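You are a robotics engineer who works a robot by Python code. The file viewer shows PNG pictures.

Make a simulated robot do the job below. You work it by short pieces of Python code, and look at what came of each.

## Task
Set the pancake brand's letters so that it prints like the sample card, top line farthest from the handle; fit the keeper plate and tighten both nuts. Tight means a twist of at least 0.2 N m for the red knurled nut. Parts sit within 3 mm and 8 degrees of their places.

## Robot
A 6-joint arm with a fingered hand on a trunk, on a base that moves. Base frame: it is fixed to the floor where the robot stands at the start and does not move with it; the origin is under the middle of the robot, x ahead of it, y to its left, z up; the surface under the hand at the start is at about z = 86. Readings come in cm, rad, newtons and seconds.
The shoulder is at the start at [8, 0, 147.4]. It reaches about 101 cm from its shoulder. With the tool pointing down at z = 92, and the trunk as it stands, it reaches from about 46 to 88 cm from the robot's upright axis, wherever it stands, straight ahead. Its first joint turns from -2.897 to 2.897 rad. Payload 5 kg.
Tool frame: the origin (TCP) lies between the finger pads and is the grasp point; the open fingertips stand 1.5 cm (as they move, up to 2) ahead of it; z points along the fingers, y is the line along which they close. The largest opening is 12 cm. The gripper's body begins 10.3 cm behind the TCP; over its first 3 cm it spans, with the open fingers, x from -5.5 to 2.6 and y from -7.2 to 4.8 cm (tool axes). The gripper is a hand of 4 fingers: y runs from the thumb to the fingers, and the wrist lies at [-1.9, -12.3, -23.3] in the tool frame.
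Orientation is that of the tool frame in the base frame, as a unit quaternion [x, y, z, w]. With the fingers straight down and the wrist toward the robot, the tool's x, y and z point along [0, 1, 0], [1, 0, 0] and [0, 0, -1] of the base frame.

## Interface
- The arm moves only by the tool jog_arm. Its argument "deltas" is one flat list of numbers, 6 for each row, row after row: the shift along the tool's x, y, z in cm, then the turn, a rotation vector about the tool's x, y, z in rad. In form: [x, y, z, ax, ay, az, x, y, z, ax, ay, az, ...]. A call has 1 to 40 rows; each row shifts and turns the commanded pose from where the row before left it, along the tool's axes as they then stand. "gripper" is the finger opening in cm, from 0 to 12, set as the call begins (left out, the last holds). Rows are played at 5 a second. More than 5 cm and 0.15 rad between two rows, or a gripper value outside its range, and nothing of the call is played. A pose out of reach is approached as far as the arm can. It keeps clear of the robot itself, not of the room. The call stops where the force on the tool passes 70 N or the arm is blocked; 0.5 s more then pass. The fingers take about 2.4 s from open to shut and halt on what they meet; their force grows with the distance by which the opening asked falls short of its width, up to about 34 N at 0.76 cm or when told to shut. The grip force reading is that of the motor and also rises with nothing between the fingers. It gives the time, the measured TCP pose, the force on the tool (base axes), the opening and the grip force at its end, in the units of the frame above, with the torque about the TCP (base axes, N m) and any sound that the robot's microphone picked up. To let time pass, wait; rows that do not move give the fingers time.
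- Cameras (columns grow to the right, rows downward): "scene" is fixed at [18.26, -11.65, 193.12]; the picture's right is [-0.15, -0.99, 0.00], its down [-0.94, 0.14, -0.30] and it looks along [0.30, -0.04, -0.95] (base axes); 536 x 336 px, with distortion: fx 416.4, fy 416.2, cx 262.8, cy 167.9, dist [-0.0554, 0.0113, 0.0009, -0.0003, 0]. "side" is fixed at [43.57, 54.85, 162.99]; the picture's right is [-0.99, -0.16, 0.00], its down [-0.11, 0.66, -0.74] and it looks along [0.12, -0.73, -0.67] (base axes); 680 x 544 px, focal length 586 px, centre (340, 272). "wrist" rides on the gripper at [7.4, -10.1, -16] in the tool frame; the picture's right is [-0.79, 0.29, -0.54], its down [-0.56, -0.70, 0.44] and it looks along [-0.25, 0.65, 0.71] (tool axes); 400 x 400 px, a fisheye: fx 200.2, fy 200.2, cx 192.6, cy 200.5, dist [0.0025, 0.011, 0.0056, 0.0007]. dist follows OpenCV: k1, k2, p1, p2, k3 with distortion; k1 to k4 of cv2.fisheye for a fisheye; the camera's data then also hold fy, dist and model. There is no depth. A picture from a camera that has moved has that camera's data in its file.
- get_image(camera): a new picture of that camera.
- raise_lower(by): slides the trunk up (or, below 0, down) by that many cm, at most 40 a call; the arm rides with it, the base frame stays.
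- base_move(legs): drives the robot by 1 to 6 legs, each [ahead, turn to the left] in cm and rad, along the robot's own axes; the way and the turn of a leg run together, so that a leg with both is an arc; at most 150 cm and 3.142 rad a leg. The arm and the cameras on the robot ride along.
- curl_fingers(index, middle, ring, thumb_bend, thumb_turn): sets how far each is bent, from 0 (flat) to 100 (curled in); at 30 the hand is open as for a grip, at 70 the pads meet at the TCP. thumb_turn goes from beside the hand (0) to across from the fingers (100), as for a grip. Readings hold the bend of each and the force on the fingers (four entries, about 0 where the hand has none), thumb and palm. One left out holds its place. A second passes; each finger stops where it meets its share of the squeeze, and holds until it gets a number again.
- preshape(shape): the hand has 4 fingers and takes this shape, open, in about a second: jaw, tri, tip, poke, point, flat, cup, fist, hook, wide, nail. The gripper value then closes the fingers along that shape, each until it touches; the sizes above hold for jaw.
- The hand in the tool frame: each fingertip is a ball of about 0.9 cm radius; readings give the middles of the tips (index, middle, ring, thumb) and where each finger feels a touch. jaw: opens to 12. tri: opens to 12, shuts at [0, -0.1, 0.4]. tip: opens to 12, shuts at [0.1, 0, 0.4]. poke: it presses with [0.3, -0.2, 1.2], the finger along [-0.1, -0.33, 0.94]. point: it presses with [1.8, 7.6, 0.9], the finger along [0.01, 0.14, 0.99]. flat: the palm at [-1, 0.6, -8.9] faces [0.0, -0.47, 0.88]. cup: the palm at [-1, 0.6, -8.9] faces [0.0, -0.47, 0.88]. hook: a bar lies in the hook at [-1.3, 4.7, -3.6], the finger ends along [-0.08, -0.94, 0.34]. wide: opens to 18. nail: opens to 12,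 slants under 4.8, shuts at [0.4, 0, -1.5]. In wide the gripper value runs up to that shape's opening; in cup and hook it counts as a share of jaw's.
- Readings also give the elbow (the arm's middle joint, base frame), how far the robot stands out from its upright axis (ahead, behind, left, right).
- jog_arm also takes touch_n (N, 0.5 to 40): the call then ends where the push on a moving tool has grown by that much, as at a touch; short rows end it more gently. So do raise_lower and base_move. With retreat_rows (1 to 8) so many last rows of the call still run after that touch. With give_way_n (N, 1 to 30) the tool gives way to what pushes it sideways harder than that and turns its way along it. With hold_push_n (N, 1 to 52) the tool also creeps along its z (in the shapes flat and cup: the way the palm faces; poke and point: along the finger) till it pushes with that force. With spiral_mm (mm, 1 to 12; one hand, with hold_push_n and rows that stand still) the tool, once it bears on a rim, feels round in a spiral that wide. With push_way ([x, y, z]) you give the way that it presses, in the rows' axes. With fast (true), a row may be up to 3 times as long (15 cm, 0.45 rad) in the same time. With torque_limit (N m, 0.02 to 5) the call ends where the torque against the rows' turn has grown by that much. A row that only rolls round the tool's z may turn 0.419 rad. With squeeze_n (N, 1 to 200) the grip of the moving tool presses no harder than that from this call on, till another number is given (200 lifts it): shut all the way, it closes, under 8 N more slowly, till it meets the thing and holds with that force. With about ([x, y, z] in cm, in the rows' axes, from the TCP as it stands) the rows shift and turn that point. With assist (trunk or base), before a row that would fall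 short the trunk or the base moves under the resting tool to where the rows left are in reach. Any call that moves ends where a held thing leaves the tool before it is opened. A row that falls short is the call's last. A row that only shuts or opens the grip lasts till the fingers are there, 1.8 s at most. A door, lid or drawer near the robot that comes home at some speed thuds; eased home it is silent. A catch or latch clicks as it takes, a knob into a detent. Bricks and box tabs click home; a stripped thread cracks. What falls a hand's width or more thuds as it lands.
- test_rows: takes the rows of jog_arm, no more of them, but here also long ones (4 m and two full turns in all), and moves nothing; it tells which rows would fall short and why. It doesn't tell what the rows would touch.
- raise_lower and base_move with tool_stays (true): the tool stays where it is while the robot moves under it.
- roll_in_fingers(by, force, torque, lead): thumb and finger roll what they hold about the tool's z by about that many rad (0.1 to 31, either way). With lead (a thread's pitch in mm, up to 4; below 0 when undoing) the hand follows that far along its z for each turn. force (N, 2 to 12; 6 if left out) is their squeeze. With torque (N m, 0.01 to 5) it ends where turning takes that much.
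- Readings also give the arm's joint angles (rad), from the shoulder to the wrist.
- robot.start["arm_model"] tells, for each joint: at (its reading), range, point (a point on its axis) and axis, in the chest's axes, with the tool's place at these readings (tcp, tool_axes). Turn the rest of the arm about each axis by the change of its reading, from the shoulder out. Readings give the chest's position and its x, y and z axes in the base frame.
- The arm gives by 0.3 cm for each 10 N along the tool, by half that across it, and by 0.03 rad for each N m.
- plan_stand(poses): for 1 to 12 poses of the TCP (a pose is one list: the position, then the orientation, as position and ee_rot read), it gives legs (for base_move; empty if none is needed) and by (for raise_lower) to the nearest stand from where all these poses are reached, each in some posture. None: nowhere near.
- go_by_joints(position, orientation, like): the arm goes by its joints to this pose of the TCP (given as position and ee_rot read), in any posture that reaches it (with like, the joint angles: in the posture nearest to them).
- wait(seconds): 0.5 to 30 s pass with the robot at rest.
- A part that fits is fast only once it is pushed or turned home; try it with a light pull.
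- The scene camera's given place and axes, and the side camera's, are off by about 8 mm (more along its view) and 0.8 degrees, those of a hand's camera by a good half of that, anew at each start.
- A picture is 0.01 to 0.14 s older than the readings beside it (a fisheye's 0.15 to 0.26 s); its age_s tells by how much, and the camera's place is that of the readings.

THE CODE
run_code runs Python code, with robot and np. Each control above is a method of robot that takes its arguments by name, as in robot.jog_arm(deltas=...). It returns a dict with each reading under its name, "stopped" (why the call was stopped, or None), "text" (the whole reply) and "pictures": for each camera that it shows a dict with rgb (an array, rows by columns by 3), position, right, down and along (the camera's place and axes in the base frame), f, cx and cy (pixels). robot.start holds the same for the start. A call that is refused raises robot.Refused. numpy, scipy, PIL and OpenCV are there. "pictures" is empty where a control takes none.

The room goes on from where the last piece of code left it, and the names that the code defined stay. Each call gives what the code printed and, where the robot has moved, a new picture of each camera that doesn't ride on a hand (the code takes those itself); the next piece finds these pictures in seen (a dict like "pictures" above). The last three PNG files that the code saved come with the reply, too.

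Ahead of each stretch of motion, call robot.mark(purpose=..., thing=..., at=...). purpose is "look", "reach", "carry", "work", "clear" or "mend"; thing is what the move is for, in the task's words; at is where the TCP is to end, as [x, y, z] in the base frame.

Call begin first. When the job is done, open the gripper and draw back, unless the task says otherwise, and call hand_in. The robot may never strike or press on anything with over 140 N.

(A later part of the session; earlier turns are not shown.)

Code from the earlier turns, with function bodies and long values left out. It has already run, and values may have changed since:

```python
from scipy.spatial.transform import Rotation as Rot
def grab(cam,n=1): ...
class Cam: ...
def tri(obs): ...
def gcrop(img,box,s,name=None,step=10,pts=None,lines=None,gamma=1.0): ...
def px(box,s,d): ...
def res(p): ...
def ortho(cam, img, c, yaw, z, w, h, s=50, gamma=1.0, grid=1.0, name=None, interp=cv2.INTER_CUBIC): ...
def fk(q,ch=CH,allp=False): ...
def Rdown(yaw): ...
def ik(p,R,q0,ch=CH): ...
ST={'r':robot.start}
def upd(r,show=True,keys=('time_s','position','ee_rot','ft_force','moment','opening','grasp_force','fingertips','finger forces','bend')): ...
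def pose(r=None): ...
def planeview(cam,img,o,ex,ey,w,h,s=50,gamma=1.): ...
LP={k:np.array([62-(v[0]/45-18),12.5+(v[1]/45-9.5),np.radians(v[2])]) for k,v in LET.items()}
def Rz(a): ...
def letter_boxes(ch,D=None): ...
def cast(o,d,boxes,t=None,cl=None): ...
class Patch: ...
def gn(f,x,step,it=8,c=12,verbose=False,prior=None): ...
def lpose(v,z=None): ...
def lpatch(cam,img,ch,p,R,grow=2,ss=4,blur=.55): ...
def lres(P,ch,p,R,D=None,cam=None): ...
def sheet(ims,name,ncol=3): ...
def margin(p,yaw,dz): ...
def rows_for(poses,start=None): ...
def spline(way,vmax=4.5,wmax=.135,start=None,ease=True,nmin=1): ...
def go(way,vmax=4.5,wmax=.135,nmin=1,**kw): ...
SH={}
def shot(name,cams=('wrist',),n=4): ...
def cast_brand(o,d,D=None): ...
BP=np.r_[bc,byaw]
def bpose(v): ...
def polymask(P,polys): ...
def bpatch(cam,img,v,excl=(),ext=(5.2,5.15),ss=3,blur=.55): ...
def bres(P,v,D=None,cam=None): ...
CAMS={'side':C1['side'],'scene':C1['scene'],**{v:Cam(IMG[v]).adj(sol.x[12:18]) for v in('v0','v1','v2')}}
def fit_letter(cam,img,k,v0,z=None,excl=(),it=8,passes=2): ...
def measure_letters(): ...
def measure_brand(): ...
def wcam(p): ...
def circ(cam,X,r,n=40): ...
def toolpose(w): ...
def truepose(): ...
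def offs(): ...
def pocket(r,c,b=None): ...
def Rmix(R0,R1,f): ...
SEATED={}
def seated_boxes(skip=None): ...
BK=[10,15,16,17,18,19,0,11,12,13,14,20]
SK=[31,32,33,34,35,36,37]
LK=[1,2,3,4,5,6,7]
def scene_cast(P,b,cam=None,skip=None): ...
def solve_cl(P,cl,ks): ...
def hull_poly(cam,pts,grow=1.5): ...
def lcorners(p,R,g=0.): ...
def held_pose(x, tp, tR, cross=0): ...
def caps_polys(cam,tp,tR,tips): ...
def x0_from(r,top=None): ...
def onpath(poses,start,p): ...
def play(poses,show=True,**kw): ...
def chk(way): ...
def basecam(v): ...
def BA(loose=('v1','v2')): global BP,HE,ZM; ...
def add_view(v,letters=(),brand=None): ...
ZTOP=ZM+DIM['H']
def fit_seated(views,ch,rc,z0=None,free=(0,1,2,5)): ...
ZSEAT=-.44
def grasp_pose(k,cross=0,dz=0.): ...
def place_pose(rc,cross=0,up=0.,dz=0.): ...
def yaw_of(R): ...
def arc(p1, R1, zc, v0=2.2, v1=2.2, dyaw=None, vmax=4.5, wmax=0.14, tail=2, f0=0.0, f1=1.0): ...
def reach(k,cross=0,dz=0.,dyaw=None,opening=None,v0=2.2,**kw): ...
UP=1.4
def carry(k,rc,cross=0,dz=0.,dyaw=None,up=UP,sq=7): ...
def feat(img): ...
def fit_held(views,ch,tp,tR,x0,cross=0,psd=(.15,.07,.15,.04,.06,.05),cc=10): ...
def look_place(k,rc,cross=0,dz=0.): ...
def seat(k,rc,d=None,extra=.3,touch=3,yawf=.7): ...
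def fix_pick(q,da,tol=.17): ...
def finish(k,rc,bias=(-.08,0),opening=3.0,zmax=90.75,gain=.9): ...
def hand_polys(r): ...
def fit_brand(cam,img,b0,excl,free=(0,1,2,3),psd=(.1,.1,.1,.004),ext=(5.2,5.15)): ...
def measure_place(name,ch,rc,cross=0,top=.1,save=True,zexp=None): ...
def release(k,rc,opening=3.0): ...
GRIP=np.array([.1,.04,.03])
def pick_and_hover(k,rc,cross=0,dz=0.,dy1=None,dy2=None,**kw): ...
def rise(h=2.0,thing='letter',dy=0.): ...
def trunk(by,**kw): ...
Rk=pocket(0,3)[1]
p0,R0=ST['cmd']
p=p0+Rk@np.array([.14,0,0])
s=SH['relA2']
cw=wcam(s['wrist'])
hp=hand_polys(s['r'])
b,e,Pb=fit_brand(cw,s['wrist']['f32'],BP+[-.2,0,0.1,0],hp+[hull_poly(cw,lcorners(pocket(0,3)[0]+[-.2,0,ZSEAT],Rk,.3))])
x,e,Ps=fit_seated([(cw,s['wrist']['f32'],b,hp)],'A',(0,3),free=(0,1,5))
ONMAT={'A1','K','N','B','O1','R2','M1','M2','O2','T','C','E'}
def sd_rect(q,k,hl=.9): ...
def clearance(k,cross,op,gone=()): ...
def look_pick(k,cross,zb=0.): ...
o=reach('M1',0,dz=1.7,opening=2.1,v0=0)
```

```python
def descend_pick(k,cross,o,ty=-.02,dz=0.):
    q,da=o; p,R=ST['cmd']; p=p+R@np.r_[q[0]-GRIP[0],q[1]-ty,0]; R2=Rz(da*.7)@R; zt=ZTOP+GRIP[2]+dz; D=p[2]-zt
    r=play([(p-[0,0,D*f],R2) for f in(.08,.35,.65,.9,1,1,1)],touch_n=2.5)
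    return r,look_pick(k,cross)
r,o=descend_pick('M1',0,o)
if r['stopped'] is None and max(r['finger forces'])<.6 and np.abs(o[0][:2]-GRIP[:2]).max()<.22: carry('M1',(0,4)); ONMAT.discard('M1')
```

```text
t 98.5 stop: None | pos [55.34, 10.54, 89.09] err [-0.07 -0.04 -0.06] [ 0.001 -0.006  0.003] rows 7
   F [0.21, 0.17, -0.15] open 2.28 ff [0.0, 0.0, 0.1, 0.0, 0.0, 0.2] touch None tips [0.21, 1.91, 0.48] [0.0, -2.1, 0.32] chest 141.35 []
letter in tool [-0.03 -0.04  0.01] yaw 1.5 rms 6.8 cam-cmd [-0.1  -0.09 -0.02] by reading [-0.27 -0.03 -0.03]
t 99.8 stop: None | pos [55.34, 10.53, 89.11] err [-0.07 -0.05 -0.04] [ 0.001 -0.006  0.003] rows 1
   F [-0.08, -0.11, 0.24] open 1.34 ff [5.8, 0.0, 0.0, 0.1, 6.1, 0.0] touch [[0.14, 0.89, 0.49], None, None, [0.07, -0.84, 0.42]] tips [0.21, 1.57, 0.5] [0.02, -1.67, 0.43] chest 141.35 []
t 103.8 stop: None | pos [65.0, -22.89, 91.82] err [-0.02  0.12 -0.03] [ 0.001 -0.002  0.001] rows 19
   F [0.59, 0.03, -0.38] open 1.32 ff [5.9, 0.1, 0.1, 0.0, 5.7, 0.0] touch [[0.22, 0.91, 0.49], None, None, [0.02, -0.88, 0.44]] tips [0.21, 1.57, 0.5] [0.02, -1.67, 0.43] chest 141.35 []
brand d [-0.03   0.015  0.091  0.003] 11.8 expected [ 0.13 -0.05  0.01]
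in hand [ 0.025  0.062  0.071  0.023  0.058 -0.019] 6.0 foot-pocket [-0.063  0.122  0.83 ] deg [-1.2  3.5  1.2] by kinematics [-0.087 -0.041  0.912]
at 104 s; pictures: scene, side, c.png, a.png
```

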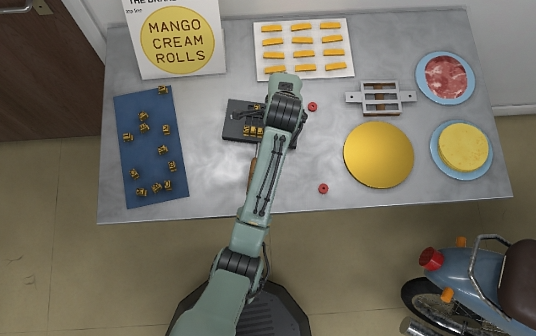

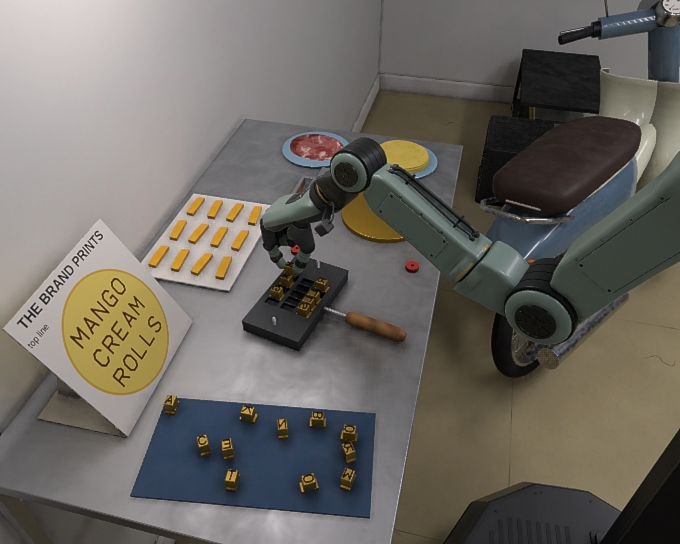

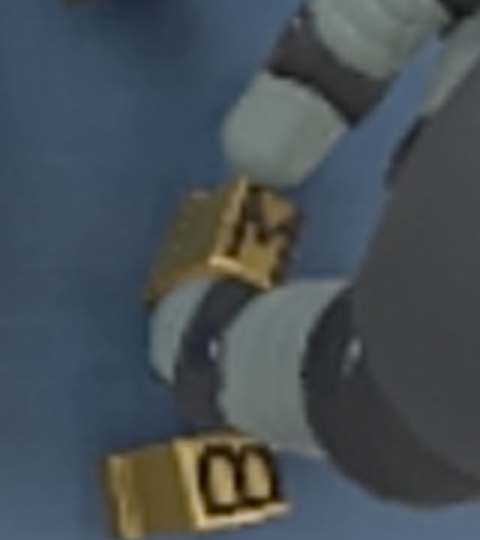

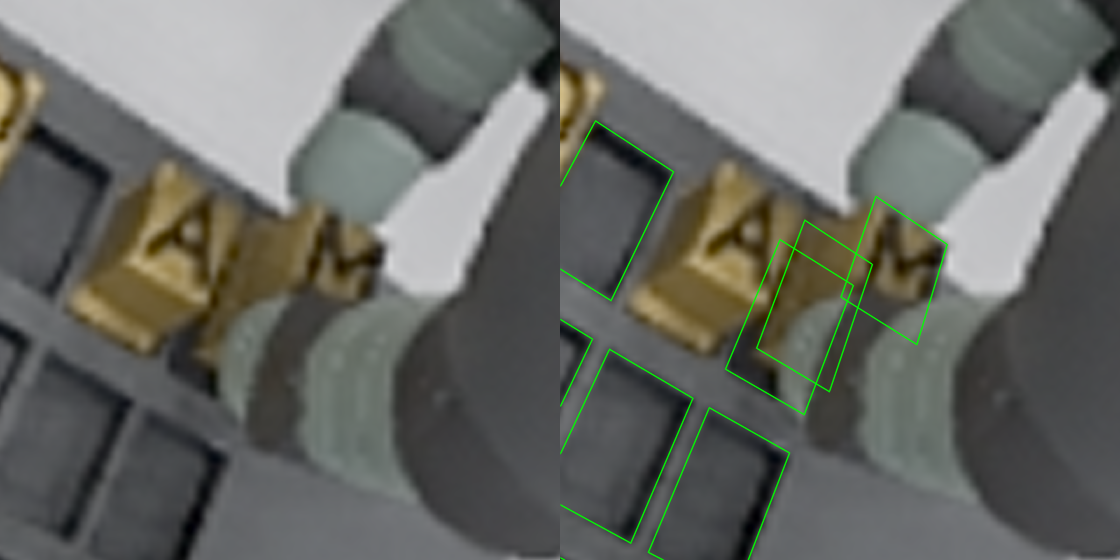

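```python
def side_offset(name,ch,rc,cross=0,cam='side',show=False):
    s=SH[name]; tp,tR=toolpose(s['wrist']); d,a,x,b=ST['m']; c=CAMS[cam]; img=s[cam]['f32']; ex=caps_polys(c,tp,tR,s['r']['fingertips'])
    pk,Rk=pocket(*rc); Rl=Rk@Rot.from_rotvec(a).as_matrix(); p0=pk+Rk@np.r_[0,0,d[2]]
    poly=hull_poly(c,lcorners(p0,Rl),2); P=Patch(c,img,np.r_[poly.min(0)-3,poly.max(0)+4],6,.55); P.mask=polymask(P,[poly])
    for q in ex: P.mask&=~polymask(P,[q])
    bg=scene_cast(P,BP); LB=letter_boxes(ch)
    def f(y):
        o,dd=P.rays(p0+Rk@np.r_[y,0],Rl); t,cl=cast(o,dd,LB,bg[0].copy(),bg[1].copy()); return solve_cl(P,cl,BK+SK+LK)
    y,e,sd=gn(f,[0,0],[.04,.04],it=10,c=8,prior=(np.zeros(2),np.array([.1,.1]))); print(cam,'offset',np.round(y,3),np.round(sd,3),round(e,1),'px',P.mask.sum())
    if show: sheet([P.show(12)],'b.png',1)
    return y
side_offset('hovM1','M',(0,4),show=True)
m=ST['m']; sv=dict(SEATED)
SEATED.clear(); SEATED.update({(2,2):'L',(2,1):'L'}); ST['m']=(np.array([0,0,.87]),np.radians([-.5,1.5,.3]),None,None); side_offset('hovS','S',(2,0))
SEATED.clear(); SEATED.update({(2,2):'L'}); ST['m']=(np.array([0,0,.95]),np.radians([-.5,1.5,2]),None,None); side_offset('hovL2','L',(2,1))
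SEATED.clear(); SEATED.update(sv); ST['m']=m
```

```text
side offset [-0.036  0.15 ] [0.021 0.021] 7.6 px 217
side offset [-0.142 -0.073] [0.025 0.021] 8.6 px 223
side offset [-0.019  0.008] [0.023 0.022] 6.3 px 237
at 104 s; pictures: b.png
```

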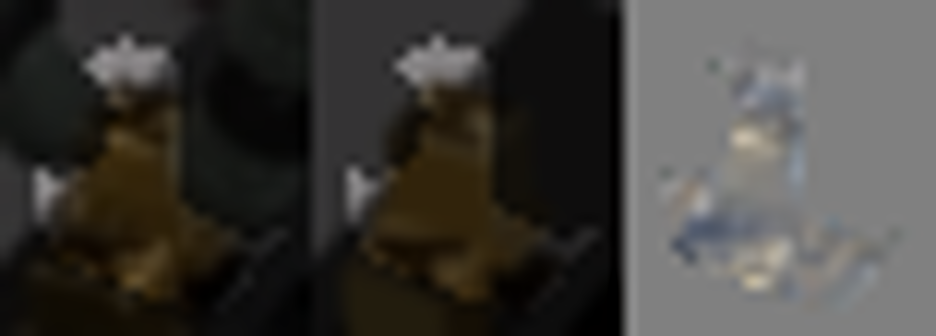

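```python
def finish2(k,rc,dxy,opening=3.0,zmax=90.85):
    d=np.r_[dxy,ST['m'][0][2]]; r=seat(k,rc,d)
    if r['position'][2]<zmax:
        a=np.array(r['position']); release(k,rc,opening); print('hand moved on release',np.round(pocket(*rc)[1].T@(pose()[0]-a),2)); return True
    print('NOT DOWN'); return False
finish2('M1',(0,4),(0,.1))
```

```text
t 105.4 stop: None | pos [64.86, -22.92, 90.36] err [-0.06  0.06  0.08] [ 0.001 -0.002  0.004] rows 6
   F [-0.3, 1.4, 2.4] open 1.32 ff [5.8, 0.0, 0.0, 0.0, 6.4, 0.0] touch [[0.25, 0.9, 0.53], None, None, [0.03, -0.93, 0.38]] tips [0.21, 1.57, 0.5] [0.02, -1.67, 0.43] chest 141.35 []
went down 1.49 expected 1.27
t 107.1 stop: None | pos [64.92, -22.93, 90.44] err [0.   0.05 0.16] [ 0.001 -0.002  0.004] rows 1
   F [-0.21, 0.25, 0.46] open 2.83 ff [0.0, 0.0, 0.0, 0.0, 0.0, 0.0] touch None tips [0.08, 2.35, 0.42] [-0.04, -2.62, 0.44] chest 141.35 []
hand moved on release [-0.01  0.06  0.08]
at 107 s; pictures: scene, side, b.png
```

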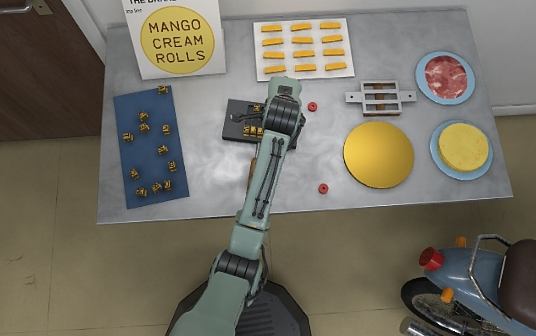

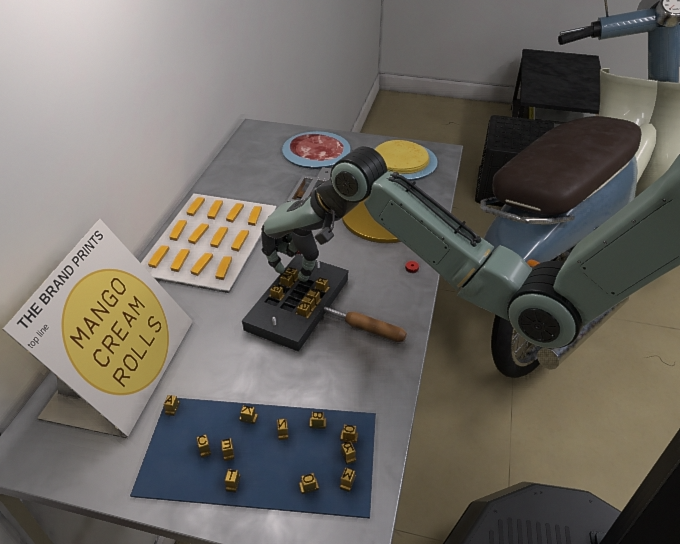

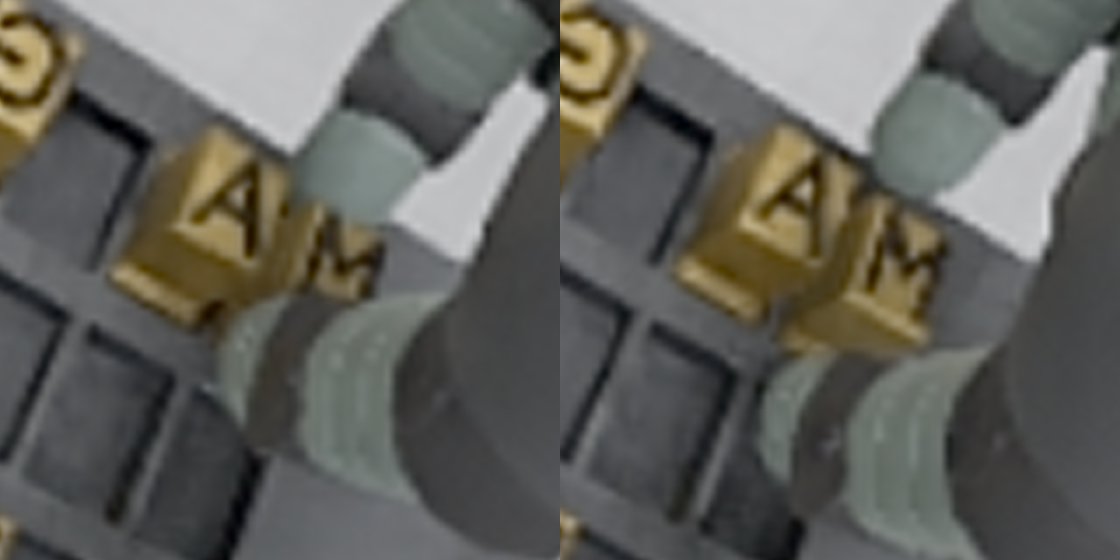

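```python
def pretest(k,rc,cross=0,dz=0.):
    sv=ST['cmd']; p,R=grasp_pose(k,cross,dz); a=arc(p,R,93.6,tail=0); ST['cmd']=(p,R); p2,R2=place_pose(rc,cross,UP,dz); b=arc(p2,R2,95.0,v0=3.0,v1=2.6,vmax=4.2,tail=0); ST['cmd']=sv
    ps=a+b
    while len(ps)>40: ps=ps[1:]
    t=robot.test_rows(deltas=rows_for(ps))['text'].split('\n')[0]; print(k,len(a),len(b),t); return t.startswith('every')
def estimate(k,rc,cross=0):
    d=ST['m'][0]; 
    if cross==0:
        y=side_offset('hov'+k,k[0],rc); c=.5*(d[:2]-[-.08,0])+.5*(y-[-.03,.05])
    else: c=d[:2]
    print('correction',np.round(c,3)); ST['c']=c; return c
ok=pretest('N',(0,2))
if ok:
    pick_and_hover('N',(0,2)); ONMAT.discard('N'); estimate('N',(0,2))
```

```text
N 13 14 every row is in reach
t 110.3 stop: None | pos [59.34, 8.72, 89.09] err [-0.03  0.1  -0.06] [ 0.    -0.002  0.004] rows 15
   F [0.34, -0.04, 0.47] open 2.83 ff [0.0, 0.0, 0.0, 0.0, 0.0, 0.0] touch None tips [0.08, 2.35, 0.42] [-0.04, -2.62, 0.44] chest 141.35 []
letter in tool [0.19 0.07 0.01] yaw 1.2 rms 9.4 cam-cmd [-0.1  -0.02 -0.02] by reading [ 0.1   0.14 -0.03]
t 111.8 stop: None | pos [59.34, 8.72, 89.09] err [-0.03  0.1  -0.06] [ 0.    -0.002  0.004] rows 1
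   F [0.02, 0.1, -0.08] open 1.02 ff [7.7, 0.0, 0.0, 0.0, 7.6, 0.0] touch [[0.26, 0.75, 0.61], None, None, [-0.01, -1.07, 0.43]] tips [0.2, 1.54, 0.53] [0.02, -1.68, 0.32] chest 141.35 []
t 115.2 stop: None | pos [66.05, -19.37, 91.76] err [ 0.01  0.19 -0.09] [-0.003  0.    -0.   ] rows 16
   F [0.17, 0.38, -0.58] open 0.85 ff [7.9, 0.0, 0.1, 0.0, 7.8, 0.0] touch [[0.1, 0.73, 0.59], None, None, [0.13, -1.0, 0.37]] tips [0.2, 1.54, 0.53] [0.02, -1.68, 0.32] chest 141.35 []
brand d [-0.171  0.041  0.091 -0.   ] 11.1 expected [-0.12  0.01  0.03]
in hand [ 0.186  0.043  0.107 -0.019 -0.013  0.002] 7.1 foot-pocket [-0.096  0.074  0.789] deg [ 0.9 -1.  -0. ] by kinematics [-0.111  0.02   0.851]
side offset [-0.132 -0.063] [0.02  0.019] 6.9 px 219
correction [-0.059 -0.019]
at 115 s; pictures: scene, side, c.png, a.png
```

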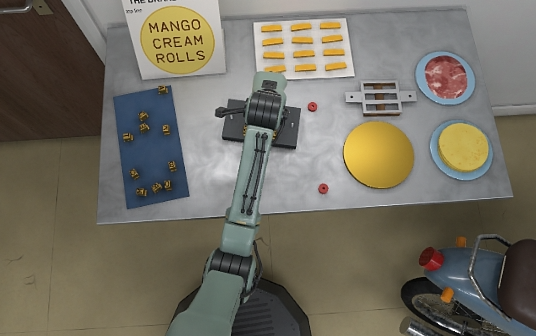

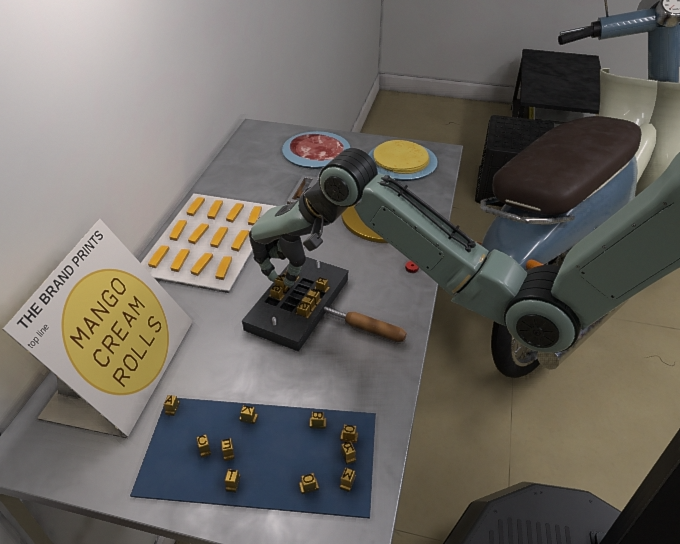

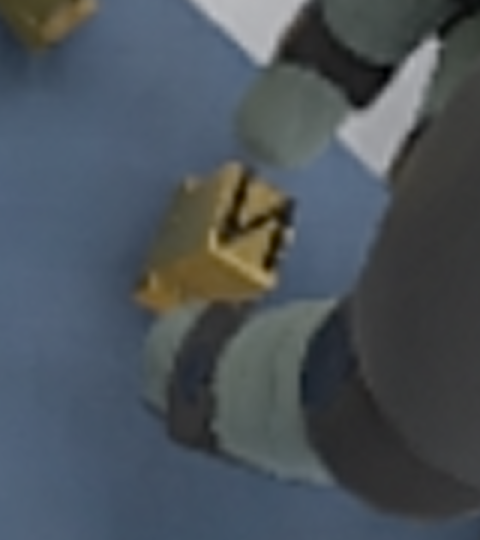

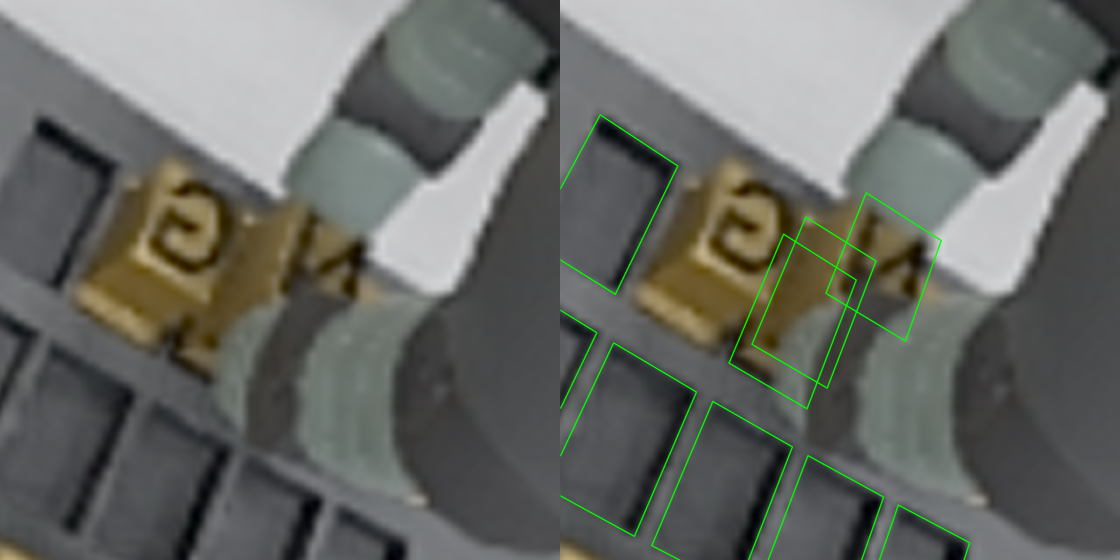

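```python
if finish2('N',(0,2),ST['c'],opening=2.8) and pretest('O2',(0,0)):
    pick_and_hover('O2',(0,0)); ONMAT.discard('O2'); estimate('O2',(0,0))
```

```text
t 117.2 stop: stopped in row 6: the force on the tool changed by as much as was asked; the commanded pose now lies on the row's line, as far along as the tool got | pos [66.05, -19.61, 90.57] err [0.   0.01 0.24] [-0.003  0.    -0.   ] rows 6
   F [0.3, -0.7, 0.3] open 0.86 ff [8.5, 0.0, 0.0, 0.0, 8.0, 0.1] touch [[0.18, 0.96, 0.62], None, None, [0.06, -0.98, 0.38]] tips [0.2, 1.54, 0.53] [0.14, -1.71, 0.39] chest 141.34 []
went down 1.28 expected 1.23
t 118.9 stop: None | pos [66.04, -19.61, 90.53] err [-0.01  0.01 -0.04] [-0.003  0.    -0.   ] rows 1
   F [0.12, 0.16, 0.44] open 2.88 ff [0.1, 0.0, 0.0, 0.0, 0.0, 0.1] touch None tips [0.1, 2.33, 0.51] [0.04, -2.54, 0.27] chest 141.35 []
hand moved on release [ 0.   -0.01 -0.04]
O2 14 15 every row is in reach
t 122.4 stop: None | pos [53.99, 16.31, 89.07] err [ 0.02 -0.06 -0.08] [ 0.  0. -0.] rows 16
   F [0.0, -0.2, -0.36] open 2.88 ff [0.0, 0.0, 0.1, 0.0, 0.0, 0.1] touch None tips [0.1, 2.33, 0.51] [0.04, -2.54, 0.27] chest 141.35 []
letter in tool [0.34 0.03 0.  ] yaw 2.2 rms 8.1 cam-cmd [-0.01 -0.04 -0.03] by reading [ 0.16  0.05 -0.05]
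t 123.1 stop: None | pos [53.9, 16.49, 89.21] err [ 0.03 -0.08  0.06] [-0.003 -0.001 -0.001] rows 1
   F [-0.6, 0.5, 0.5] open 2.88 ff [0.0, 0.0, 0.0, 0.0, 0.0, 0.1] touch None tips [0.1, 2.33, 0.51] [0.04, -2.54, 0.27] chest 141.35 []
corrected [ 0.24 -0.01]
t 124.6 stop: None | pos [53.9, 16.51, 89.18] err [ 0.03 -0.06  0.03] [ 0.     0.    -0.001] rows 1
   F [0.0, 0.04, 0.06] open 1.31 ff [6.0, 0.0, 0.1, 0.0, 6.1, 0.0] touch [[0.18, 0.71, 0.48], None, None, [0.04, -1.02, 0.35]] tips [0.21, 1.43, 0.5] [0.0, -1.81, 0.32] chest 141.35 []
t 128.1 stop: None | pos [66.96, -16.04, 91.83] err [-0.11  0.07 -0.02] [ 0.  0. -0.] rows 17
   F [-0.13, -0.31, -1.2] open 1.3 ff [6.0, 0.0, 0.0, 0.0, 5.8, 0.1] touch [[0.18, 0.83, 0.58], None, None, [0.08, -1.04, 0.31]] tips [0.21, 1.43, 0.5] [0.0, -1.81, 0.32] chest 141.35 []
brand d [-0.163  0.128 -0.025  0.003] 10.7 expected [-0.06  0.02 -0.05]
in hand [ 0.18  -0.098  0.046  0.013  0.023 -0.013] 6.2 foot-pocket [-0.054 -0.065  0.917] deg [-0.7  1.4  0.5] by kinematics [-0.143 -0.205  0.937]
side offset [-0.082 -0.176] [0.017 0.021] 5.7 px 223
correction [-0.013 -0.146]
at 128 s; pictures: scene, side, b.png, c.png, a.png
```

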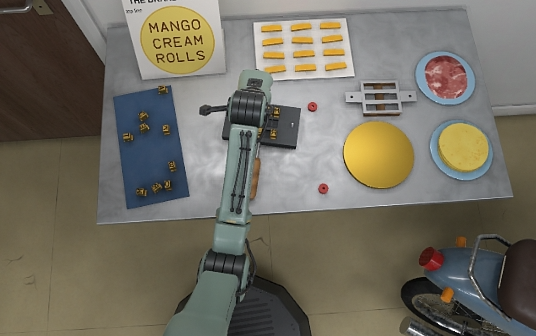

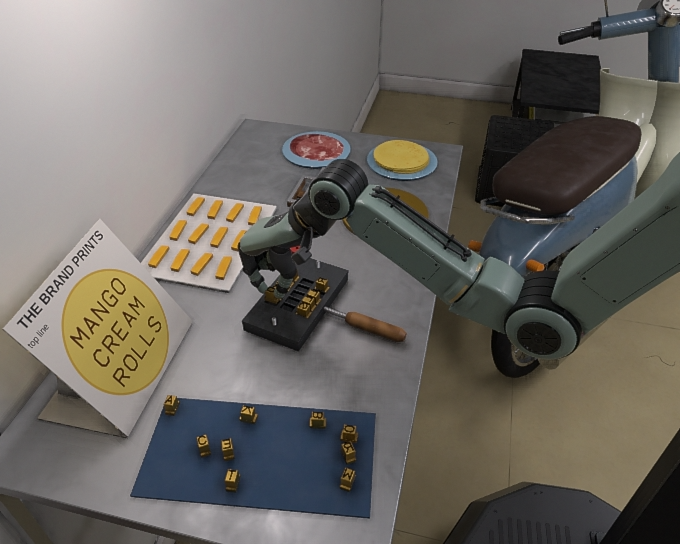

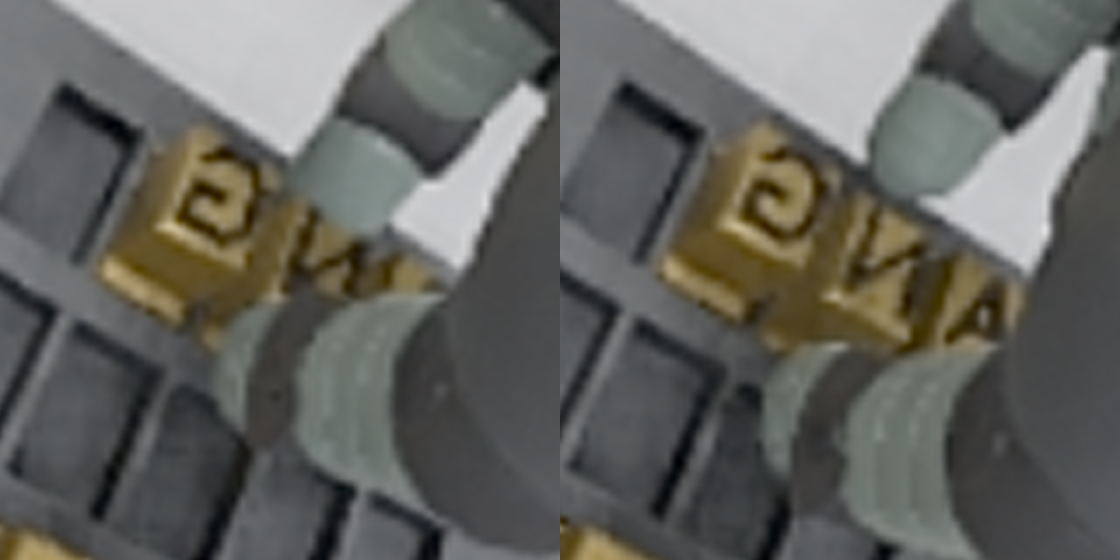

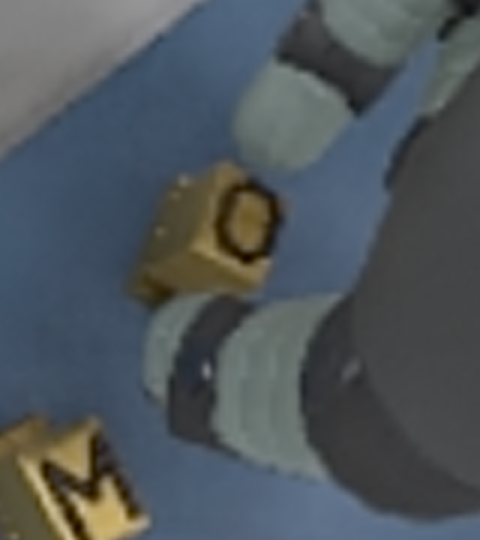

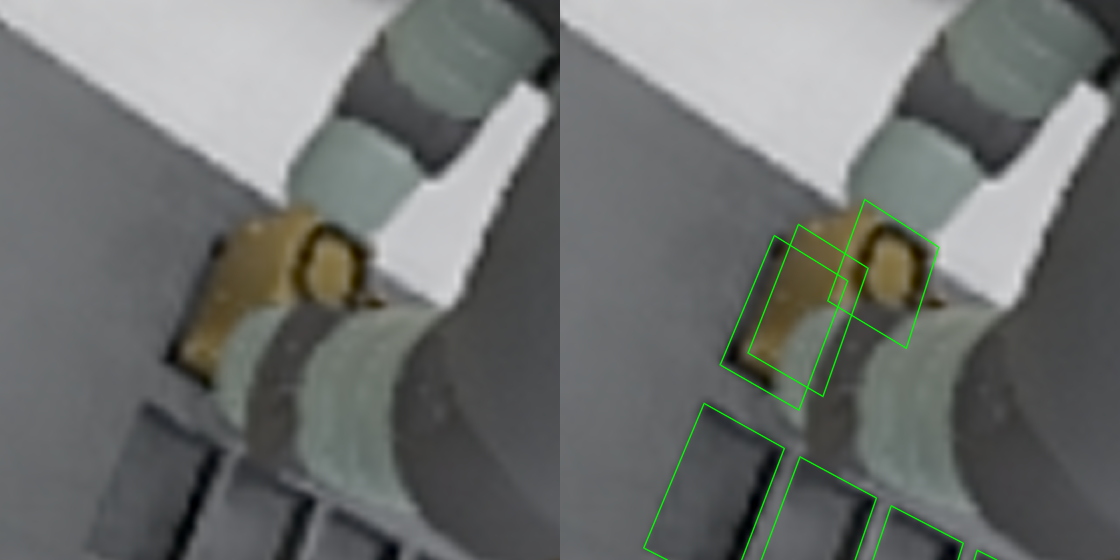

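```python
def fix_pick(q,da,tol=(.24,.17)):
    d=q[:2]-GRIP[:2]
    if (np.abs(d)>tol).any() or abs(da)>np.radians(5):
        p,R=ST['cmd']; R2=Rz(da*.8)@R; play([(p+R@np.r_[d,0]*.9,R2)]); print('corrected',np.round(d,2))
GRIP=np.array([.1,.0,.03])
for k in('O1','M2'): LP[k][:2]+=[-.05,.13]
if finish2('O2',(0,0),ST['c'],opening=2.8) and pretest('O1',(2,3)):
    pick_and_hover('O1',(2,3)); ONMAT.discard('O1'); estimate('O1',(2,3))
```

```text
t 129.4 stop: stopped in row 4: the force on the tool changed by as much as was asked; the commanded pose now lies on the row's line, as far along as the tool got | pos [67.29, -16.11, 91.18] err [0.08 0.05 0.98] [0.    0.    0.007] rows 6
   F [0.5, 0.6, -1.0] open 1.26 ff [6.1, 0.0, 0.0, 0.0, 6.3, 0.1] touch [[0.13, 0.76, 0.53], None, None, [-0.01, -0.93, 0.43]] tips [0.21, 1.43, 0.5] [0.0, -1.81, 0.32] chest 141.35 []
went down 0.67 expected 1.36
NOT DOWN
at 129 s; pictures: scene, side
```

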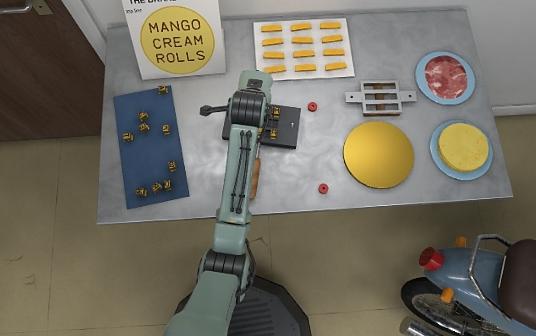

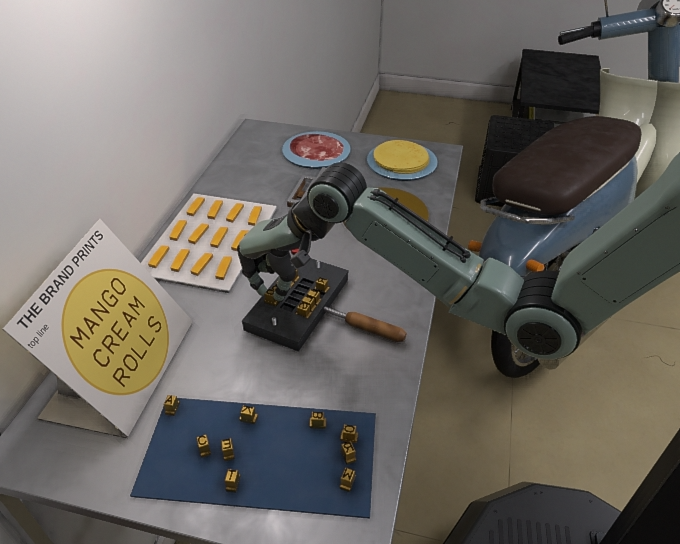

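```python
shot('hovO2',('wrist','side'),6); look_place('O2',(0,0)); estimate('O2',(0,0))
gcrop(SH['hovO2']['wrist']['f32'],(155,220,210,275),14,'b.png',gamma=.55,step=0)
```

```text
brand d [-0.189 -0.01   0.081  0.002] 10.8 expected [-0.09 -0.07  0.04]
in hand [ 0.138 -0.081  0.132  0.013 -0.    -0.011] 5.9 foot-pocket [-0.012  0.143  0.141] deg [-0.8  0.1  0.4] by kinematics [-0.052  0.019  0.184]
side offset [0.048 0.113] [0.019 0.02 ] 5.5 px 221
correction [0.073 0.103]
at 129 s; pictures: a.png, b.png
```

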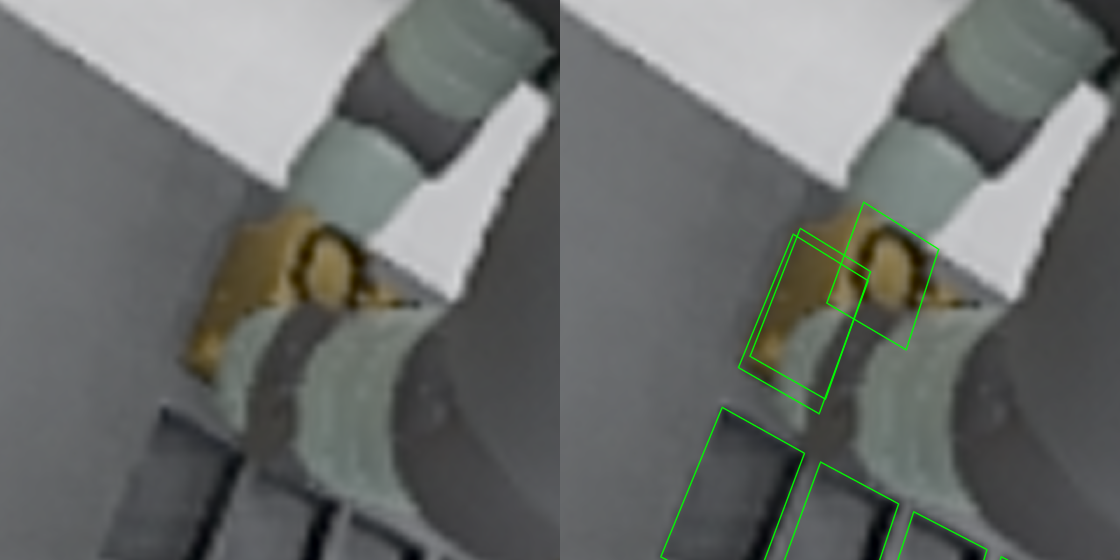

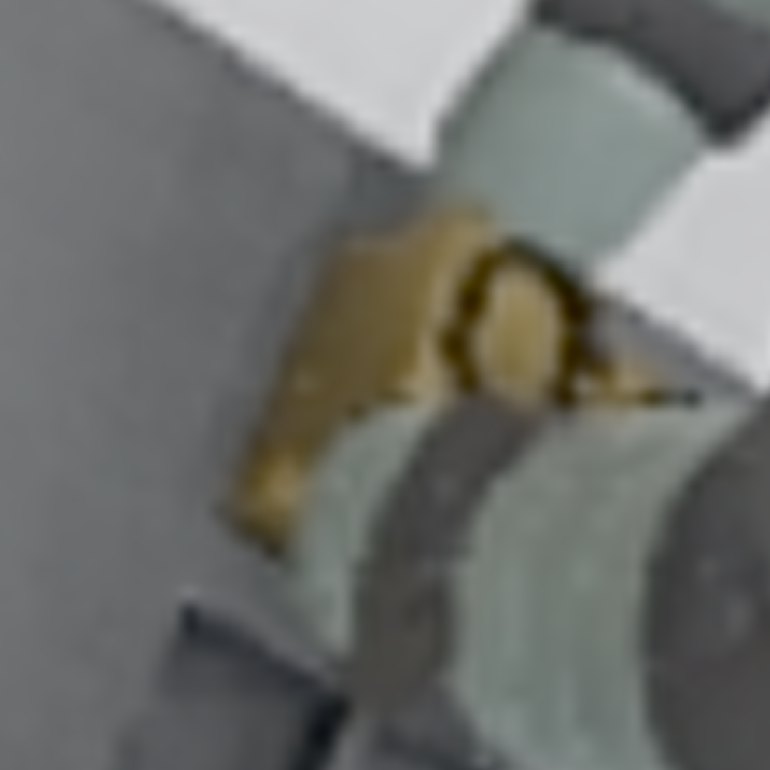

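```python
def reseat(k,rc,dxy,opening=2.8,zmax=90.85):
    p0,R0=ST['cmd']; Rk=pocket(*rc)[1]; p=p0-Rk@np.r_[dxy,0]
    r=play([(p+[0,0,.06],R0)]+[(p-[0,0,z],R0) for z in(.1,.35,.6,.8,.95,1.1)],touch_n=3)
    if r['position'][2]<zmax:
        a=np.array(r['position']); release(k,rc,opening); print('hand moved on release',np.round(Rk.T@(pose()[0]-a),2)); return True
    print('NOT DOWN'); return False
if reseat('O2',(0,0),(.04,.12)) and pretest('O1',(2,3)):
    pick_and_hover('O1',(2,3)); ONMAT.discard('O1'); estimate('O1',(2,3))
```

```text
t 131.3 stop: stopped in row 7: the force on the tool changed by as much as was asked; the commanded pose now lies on the row's line, as far along as the tool got | pos [67.16, -16.04, 90.5] err [0.06 0.05 0.42] [-0.002 -0.001  0.007] rows 7
   F [1.5, -0.6, 1.2] open 1.23 ff [6.9, 0.1, 0.0, 0.0, 6.3, 0.0] touch [[0.22, 0.7, 0.43], None, None, [0.0, -0.97, 0.33]] tips [0.21, 1.43, 0.5] [-0.01, -1.74, 0.41] chest 141.35 []
t 133.0 stop: None | pos [67.16, -16.03, 90.47] err [ 0.06  0.06 -0.03] [0.    0.    0.007] rows 1
   F [-0.04, 0.0, 0.22] open 2.68 ff [0.0, 0.0, 0.0, 0.1, 0.0, 0.1] touch None tips [0.15, 2.26, 0.43] [0.01, -2.51, 0.4] chest 141.35 []
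hand moved on release [-0.01 -0.   -0.03]
O1 13 14 every row is in reach
t 136.3 stop: None | pos [49.5, 8.1, 89.07] err [-0.06  0.14 -0.08] [0.003 0.    0.002] rows 15
   F [-0.05, 0.21, -0.27] open 2.67 ff [0.1, 0.0, 0.0, 0.0, 0.1, 0.0] touch None tips [0.15, 2.26, 0.43] [0.01, -2.51, 0.4] chest 141.35 []
letter in tool [0.05 0.04 0.  ] yaw 1.2 rms 9.4 cam-cmd [-0.06  0.01 -0.03] by reading [-0.04  0.06 -0.05]
t 137.6 stop: None | pos [49.51, 8.11, 89.05] err [-0.05  0.15 -0.1 ] [0.001 0.001 0.002] rows 1
   F [-0.1, 0.03, 0.05] open 1.3 ff [7.2, 0.0, 0.0, 0.1, 7.4, 0.0] touch [[0.25, 0.77, 0.52], None, None, [0.04, -1.07, 0.38]] tips [0.3, 1.44, 0.47] [-0.01, -1.82, 0.27] chest 141.35 []
t 141.0 stop: None | pos [59.45, -19.39, 91.91] err [0.02 0.08 0.06] [-0.002 -0.001  0.003] rows 16
   F [0.2, 0.4, -0.33] open 1.29 ff [7.3, 0.0, 0.0, 0.1, 7.4, 0.0] touch [[0.19, 0.7, 0.48], None, None, [0.08, -1.0, 0.32]] tips [0.3, 1.44, 0.47] [-0.01, -1.82, 0.27] chest 141.35 []
brand d [-0.174  0.007  0.266  0.003] 11.7 expected [-0.06 -0.06  0.21]
in hand [ 0.071 -0.103  0.102  0.024  0.062 -0.018] 7.0 foot-pocket [-0.1   -0.032  0.859] deg [-1.3  3.5  1.1] by kinematics [-0.124 -0.155  0.911]
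side offset [ 0.044 -0.105] [0.023 0.021] 7.4 px 254
correction [ 0.027 -0.094]
at 141 s; pictures: scene, side, b.png, c.png, a.png
```

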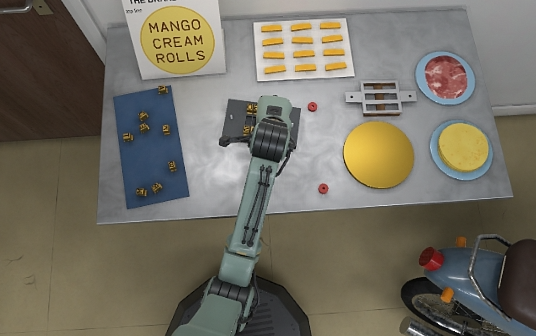

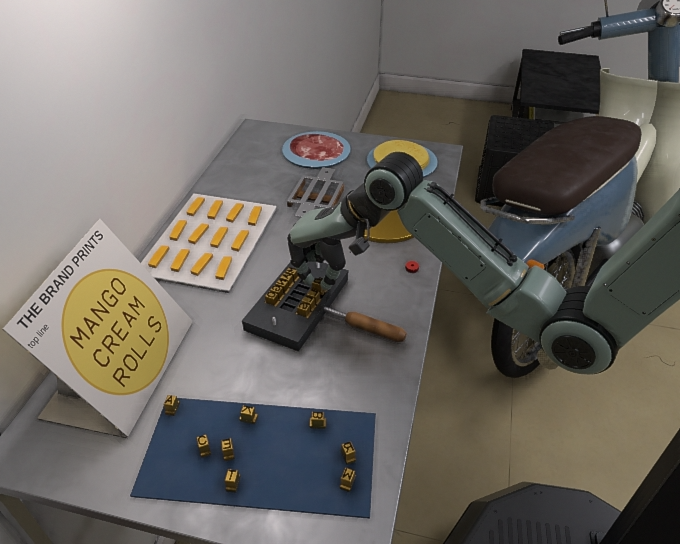

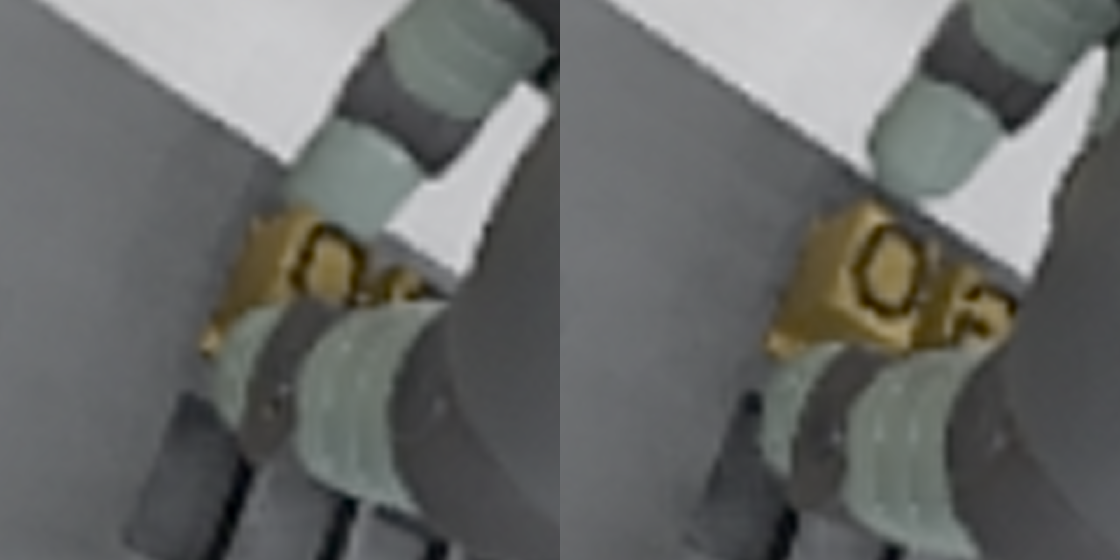

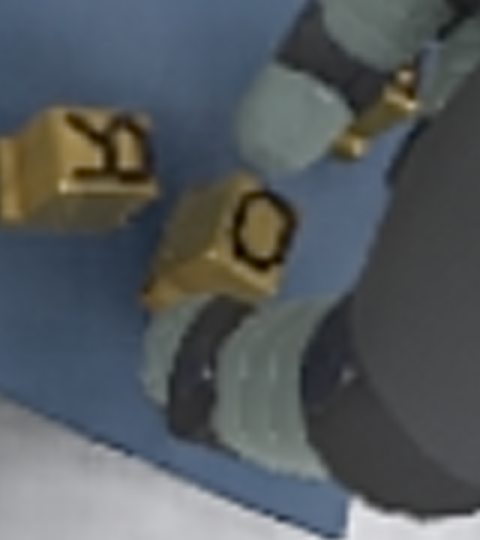

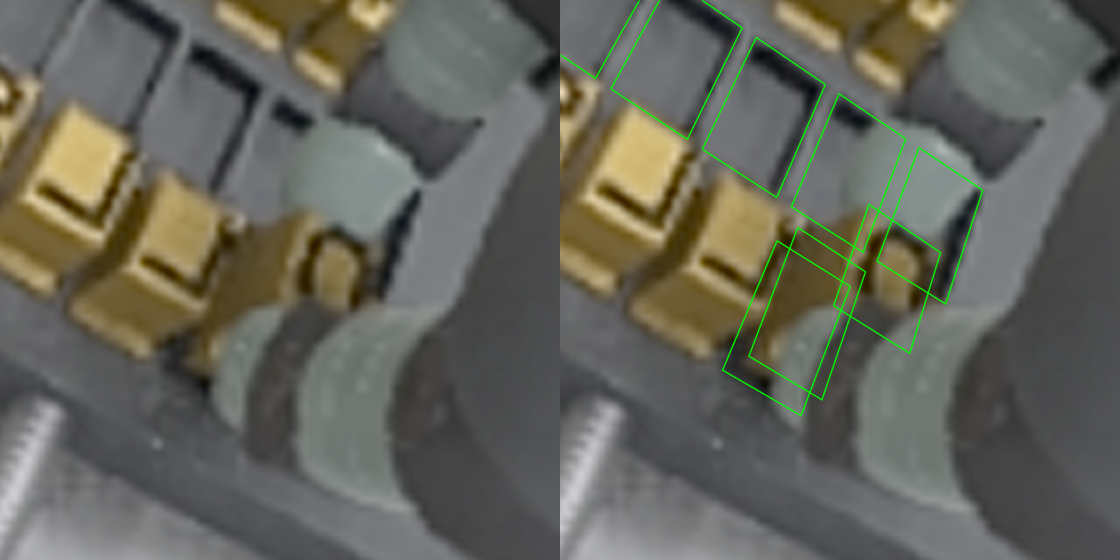

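```python
if finish2('O1',(2,3),(0,-.06),opening=2.8):
    rise(); o=reach('C',-1,dz=1.7,opening=1.75,v0=0)
```

```text
t 143.2 stop: stopped in row 6: the force on the tool changed by as much as was asked; the commanded pose now lies on the row's line, as far along as the tool got | pos [59.36, -19.54, 90.46] err [-0.13 -0.05  0.2 ] [-0.    -0.003 -0.004] rows 6
   F [0.4, -0.6, 0.4] open 1.28 ff [7.1, 0.0, 0.0, 0.0, 6.8, 0.0] touch [[0.23, 0.74, 0.46], None, None, [0.06, -1.13, 0.33]] tips [0.3, 1.44, 0.47] [0.09, -1.83, 0.28] chest 141.35 []
went down 1.39 expected 1.3
t 144.9 stop: None | pos [59.37, -19.54, 90.43] err [-0.12 -0.05 -0.03] [-0.002 -0.001 -0.002] rows 1
   F [0.34, 0.11, 0.7] open 2.59 ff [0.0, 0.0, 0.1, 0.0, 0.0, 0.0] touch None tips [0.05, 2.32, 0.61] [0.02, -2.48, 0.38] chest 141.35 []
hand moved on release [-0.    0.01 -0.03]
t 148.6 stop: None | pos [70.27, 13.13, 90.9] err [0.13 0.1  0.05] [-0.002 -0.003 -0.001] rows 13
   F [0.38, -0.31, 0.05] open 1.64 ff [0.0, 0.0, 0.1, 0.0, 0.0, 0.0] touch None tips [0.25, 1.84, 0.49] [0.08, -1.85, 0.43] chest 141.35 []
letter in tool [ 0.31 -0.27  1.75] yaw 1.5 rms 6.4 cam-cmd [0.09 0.03 0.02] by reading [ 0.08 -0.17  1.78]
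at 149 s; pictures: scene, side, b.png, c.png
```

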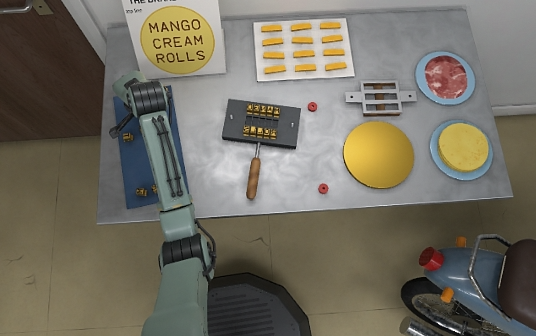

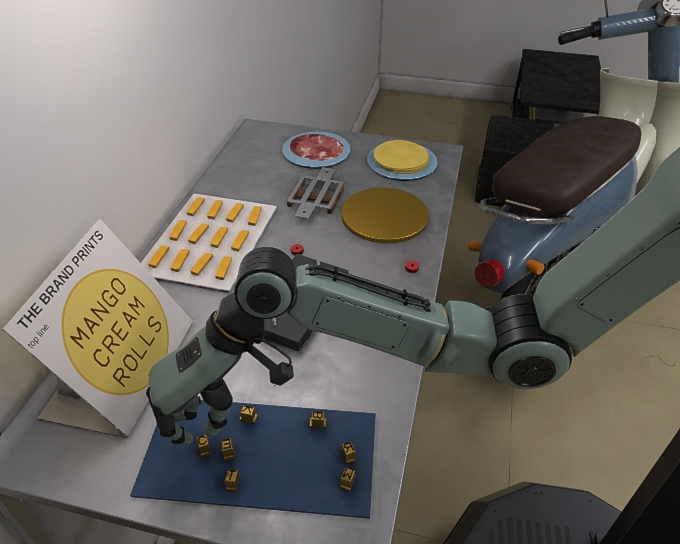

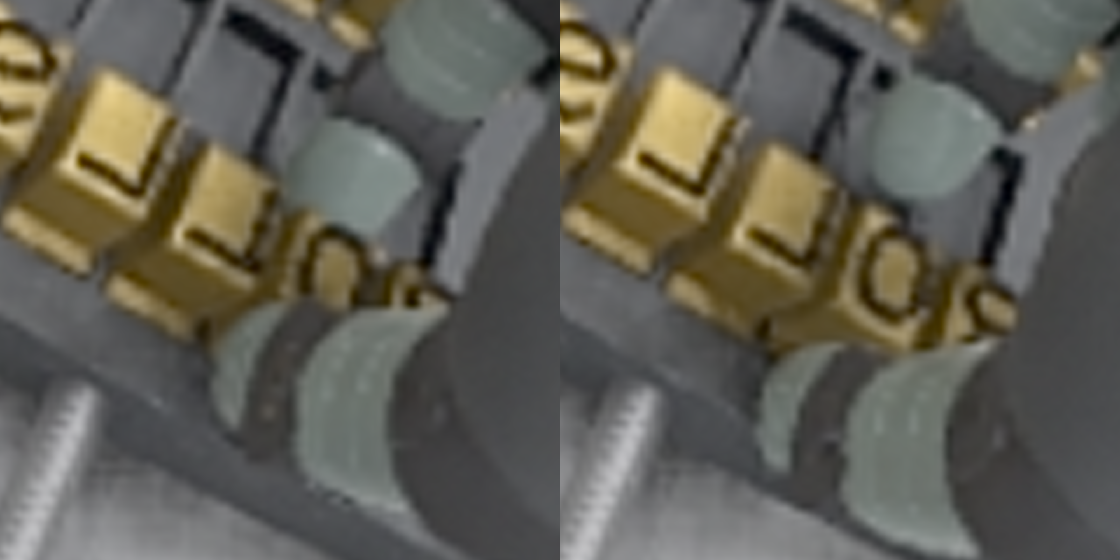

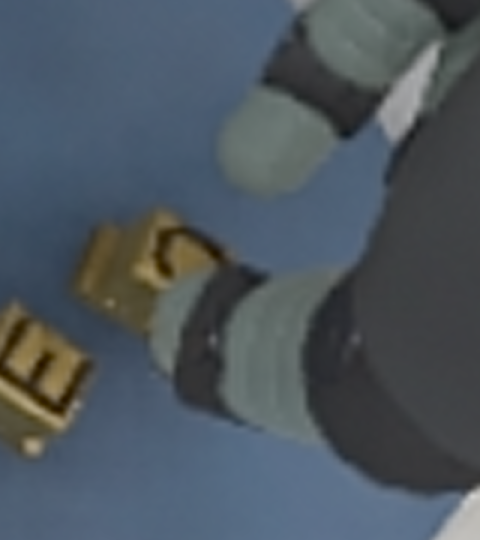

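```python
r,o=descend_pick('C',-1,(np.array([.2,-.27,0]),o[1]),ty=-.12)
if r['stopped'] is None and max(r['finger forces'])<.6 and np.abs(o[0][:2]-GRIP[:2]).max()<.26: carry('C',(1,4),-1); ONMAT.discard('C')
```

```text
t 150.2 stop: None | pos [70.11, 13.0, 89.08] err [ 0.15 -0.04 -0.07] [-0.003 -0.001 -0.003] rows 7
   F [-0.1, -0.04, -0.05] open 1.64 ff [0.0, 0.0, 0.0, 0.0, 0.1, 0.1] touch None tips [0.25, 1.84, 0.49] [0.08, -1.85, 0.43] chest 141.35 []
letter in tool [0.28 0.04 0.01] yaw 1.3 rms 8.0 cam-cmd [ 0.04 -0.02 -0.02] by reading [ 0.11  0.04 -0.04]
t 151.3 stop: None | pos [70.1, 13.01, 89.06] err [ 0.14 -0.03 -0.09] [-0.003 -0.001 -0.003] rows 1
   F [0.04, -0.12, 0.23] open 1.0 ff [6.6, 0.1, 0.1, 0.0, 6.6, 0.0] touch [[0.21, 0.55, 0.53], None, None, [0.06, -0.72, 0.27]] tips [0.21, 1.35, 0.49] [-0.04, -1.59, 0.31] chest 141.35 []
t 156.5 stop: None | pos [61.98, -22.04, 92.01] err [ 0.06 -0.06  0.16] [-0.    -0.002 -0.004] rows 25
   F [-0.09, -0.04, -0.5] open 0.79 ff [5.9, 0.0, 0.1, 0.0, 5.9, 0.1] touch [[0.23, 0.66, 0.46], None, None, [0.16, -0.85, 0.4]] tips [0.21, 1.35, 0.49] [-0.03, -1.46, 0.4] chest 141.35 []
brand d [ 0.055 -0.09   0.213  0.001] 14.8 expected [ 0.1  -0.01  0.16]
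in hand [ 0.222  0.044  0.176  0.02   0.003 -0.03 ] 6.2 foot-pocket [-0.074  0.171  0.811] deg [0.3 1.2 1.5] by kinematics [0.012 0.158 0.867]
at 157 s; pictures: scene, side, c.png, a.png
```

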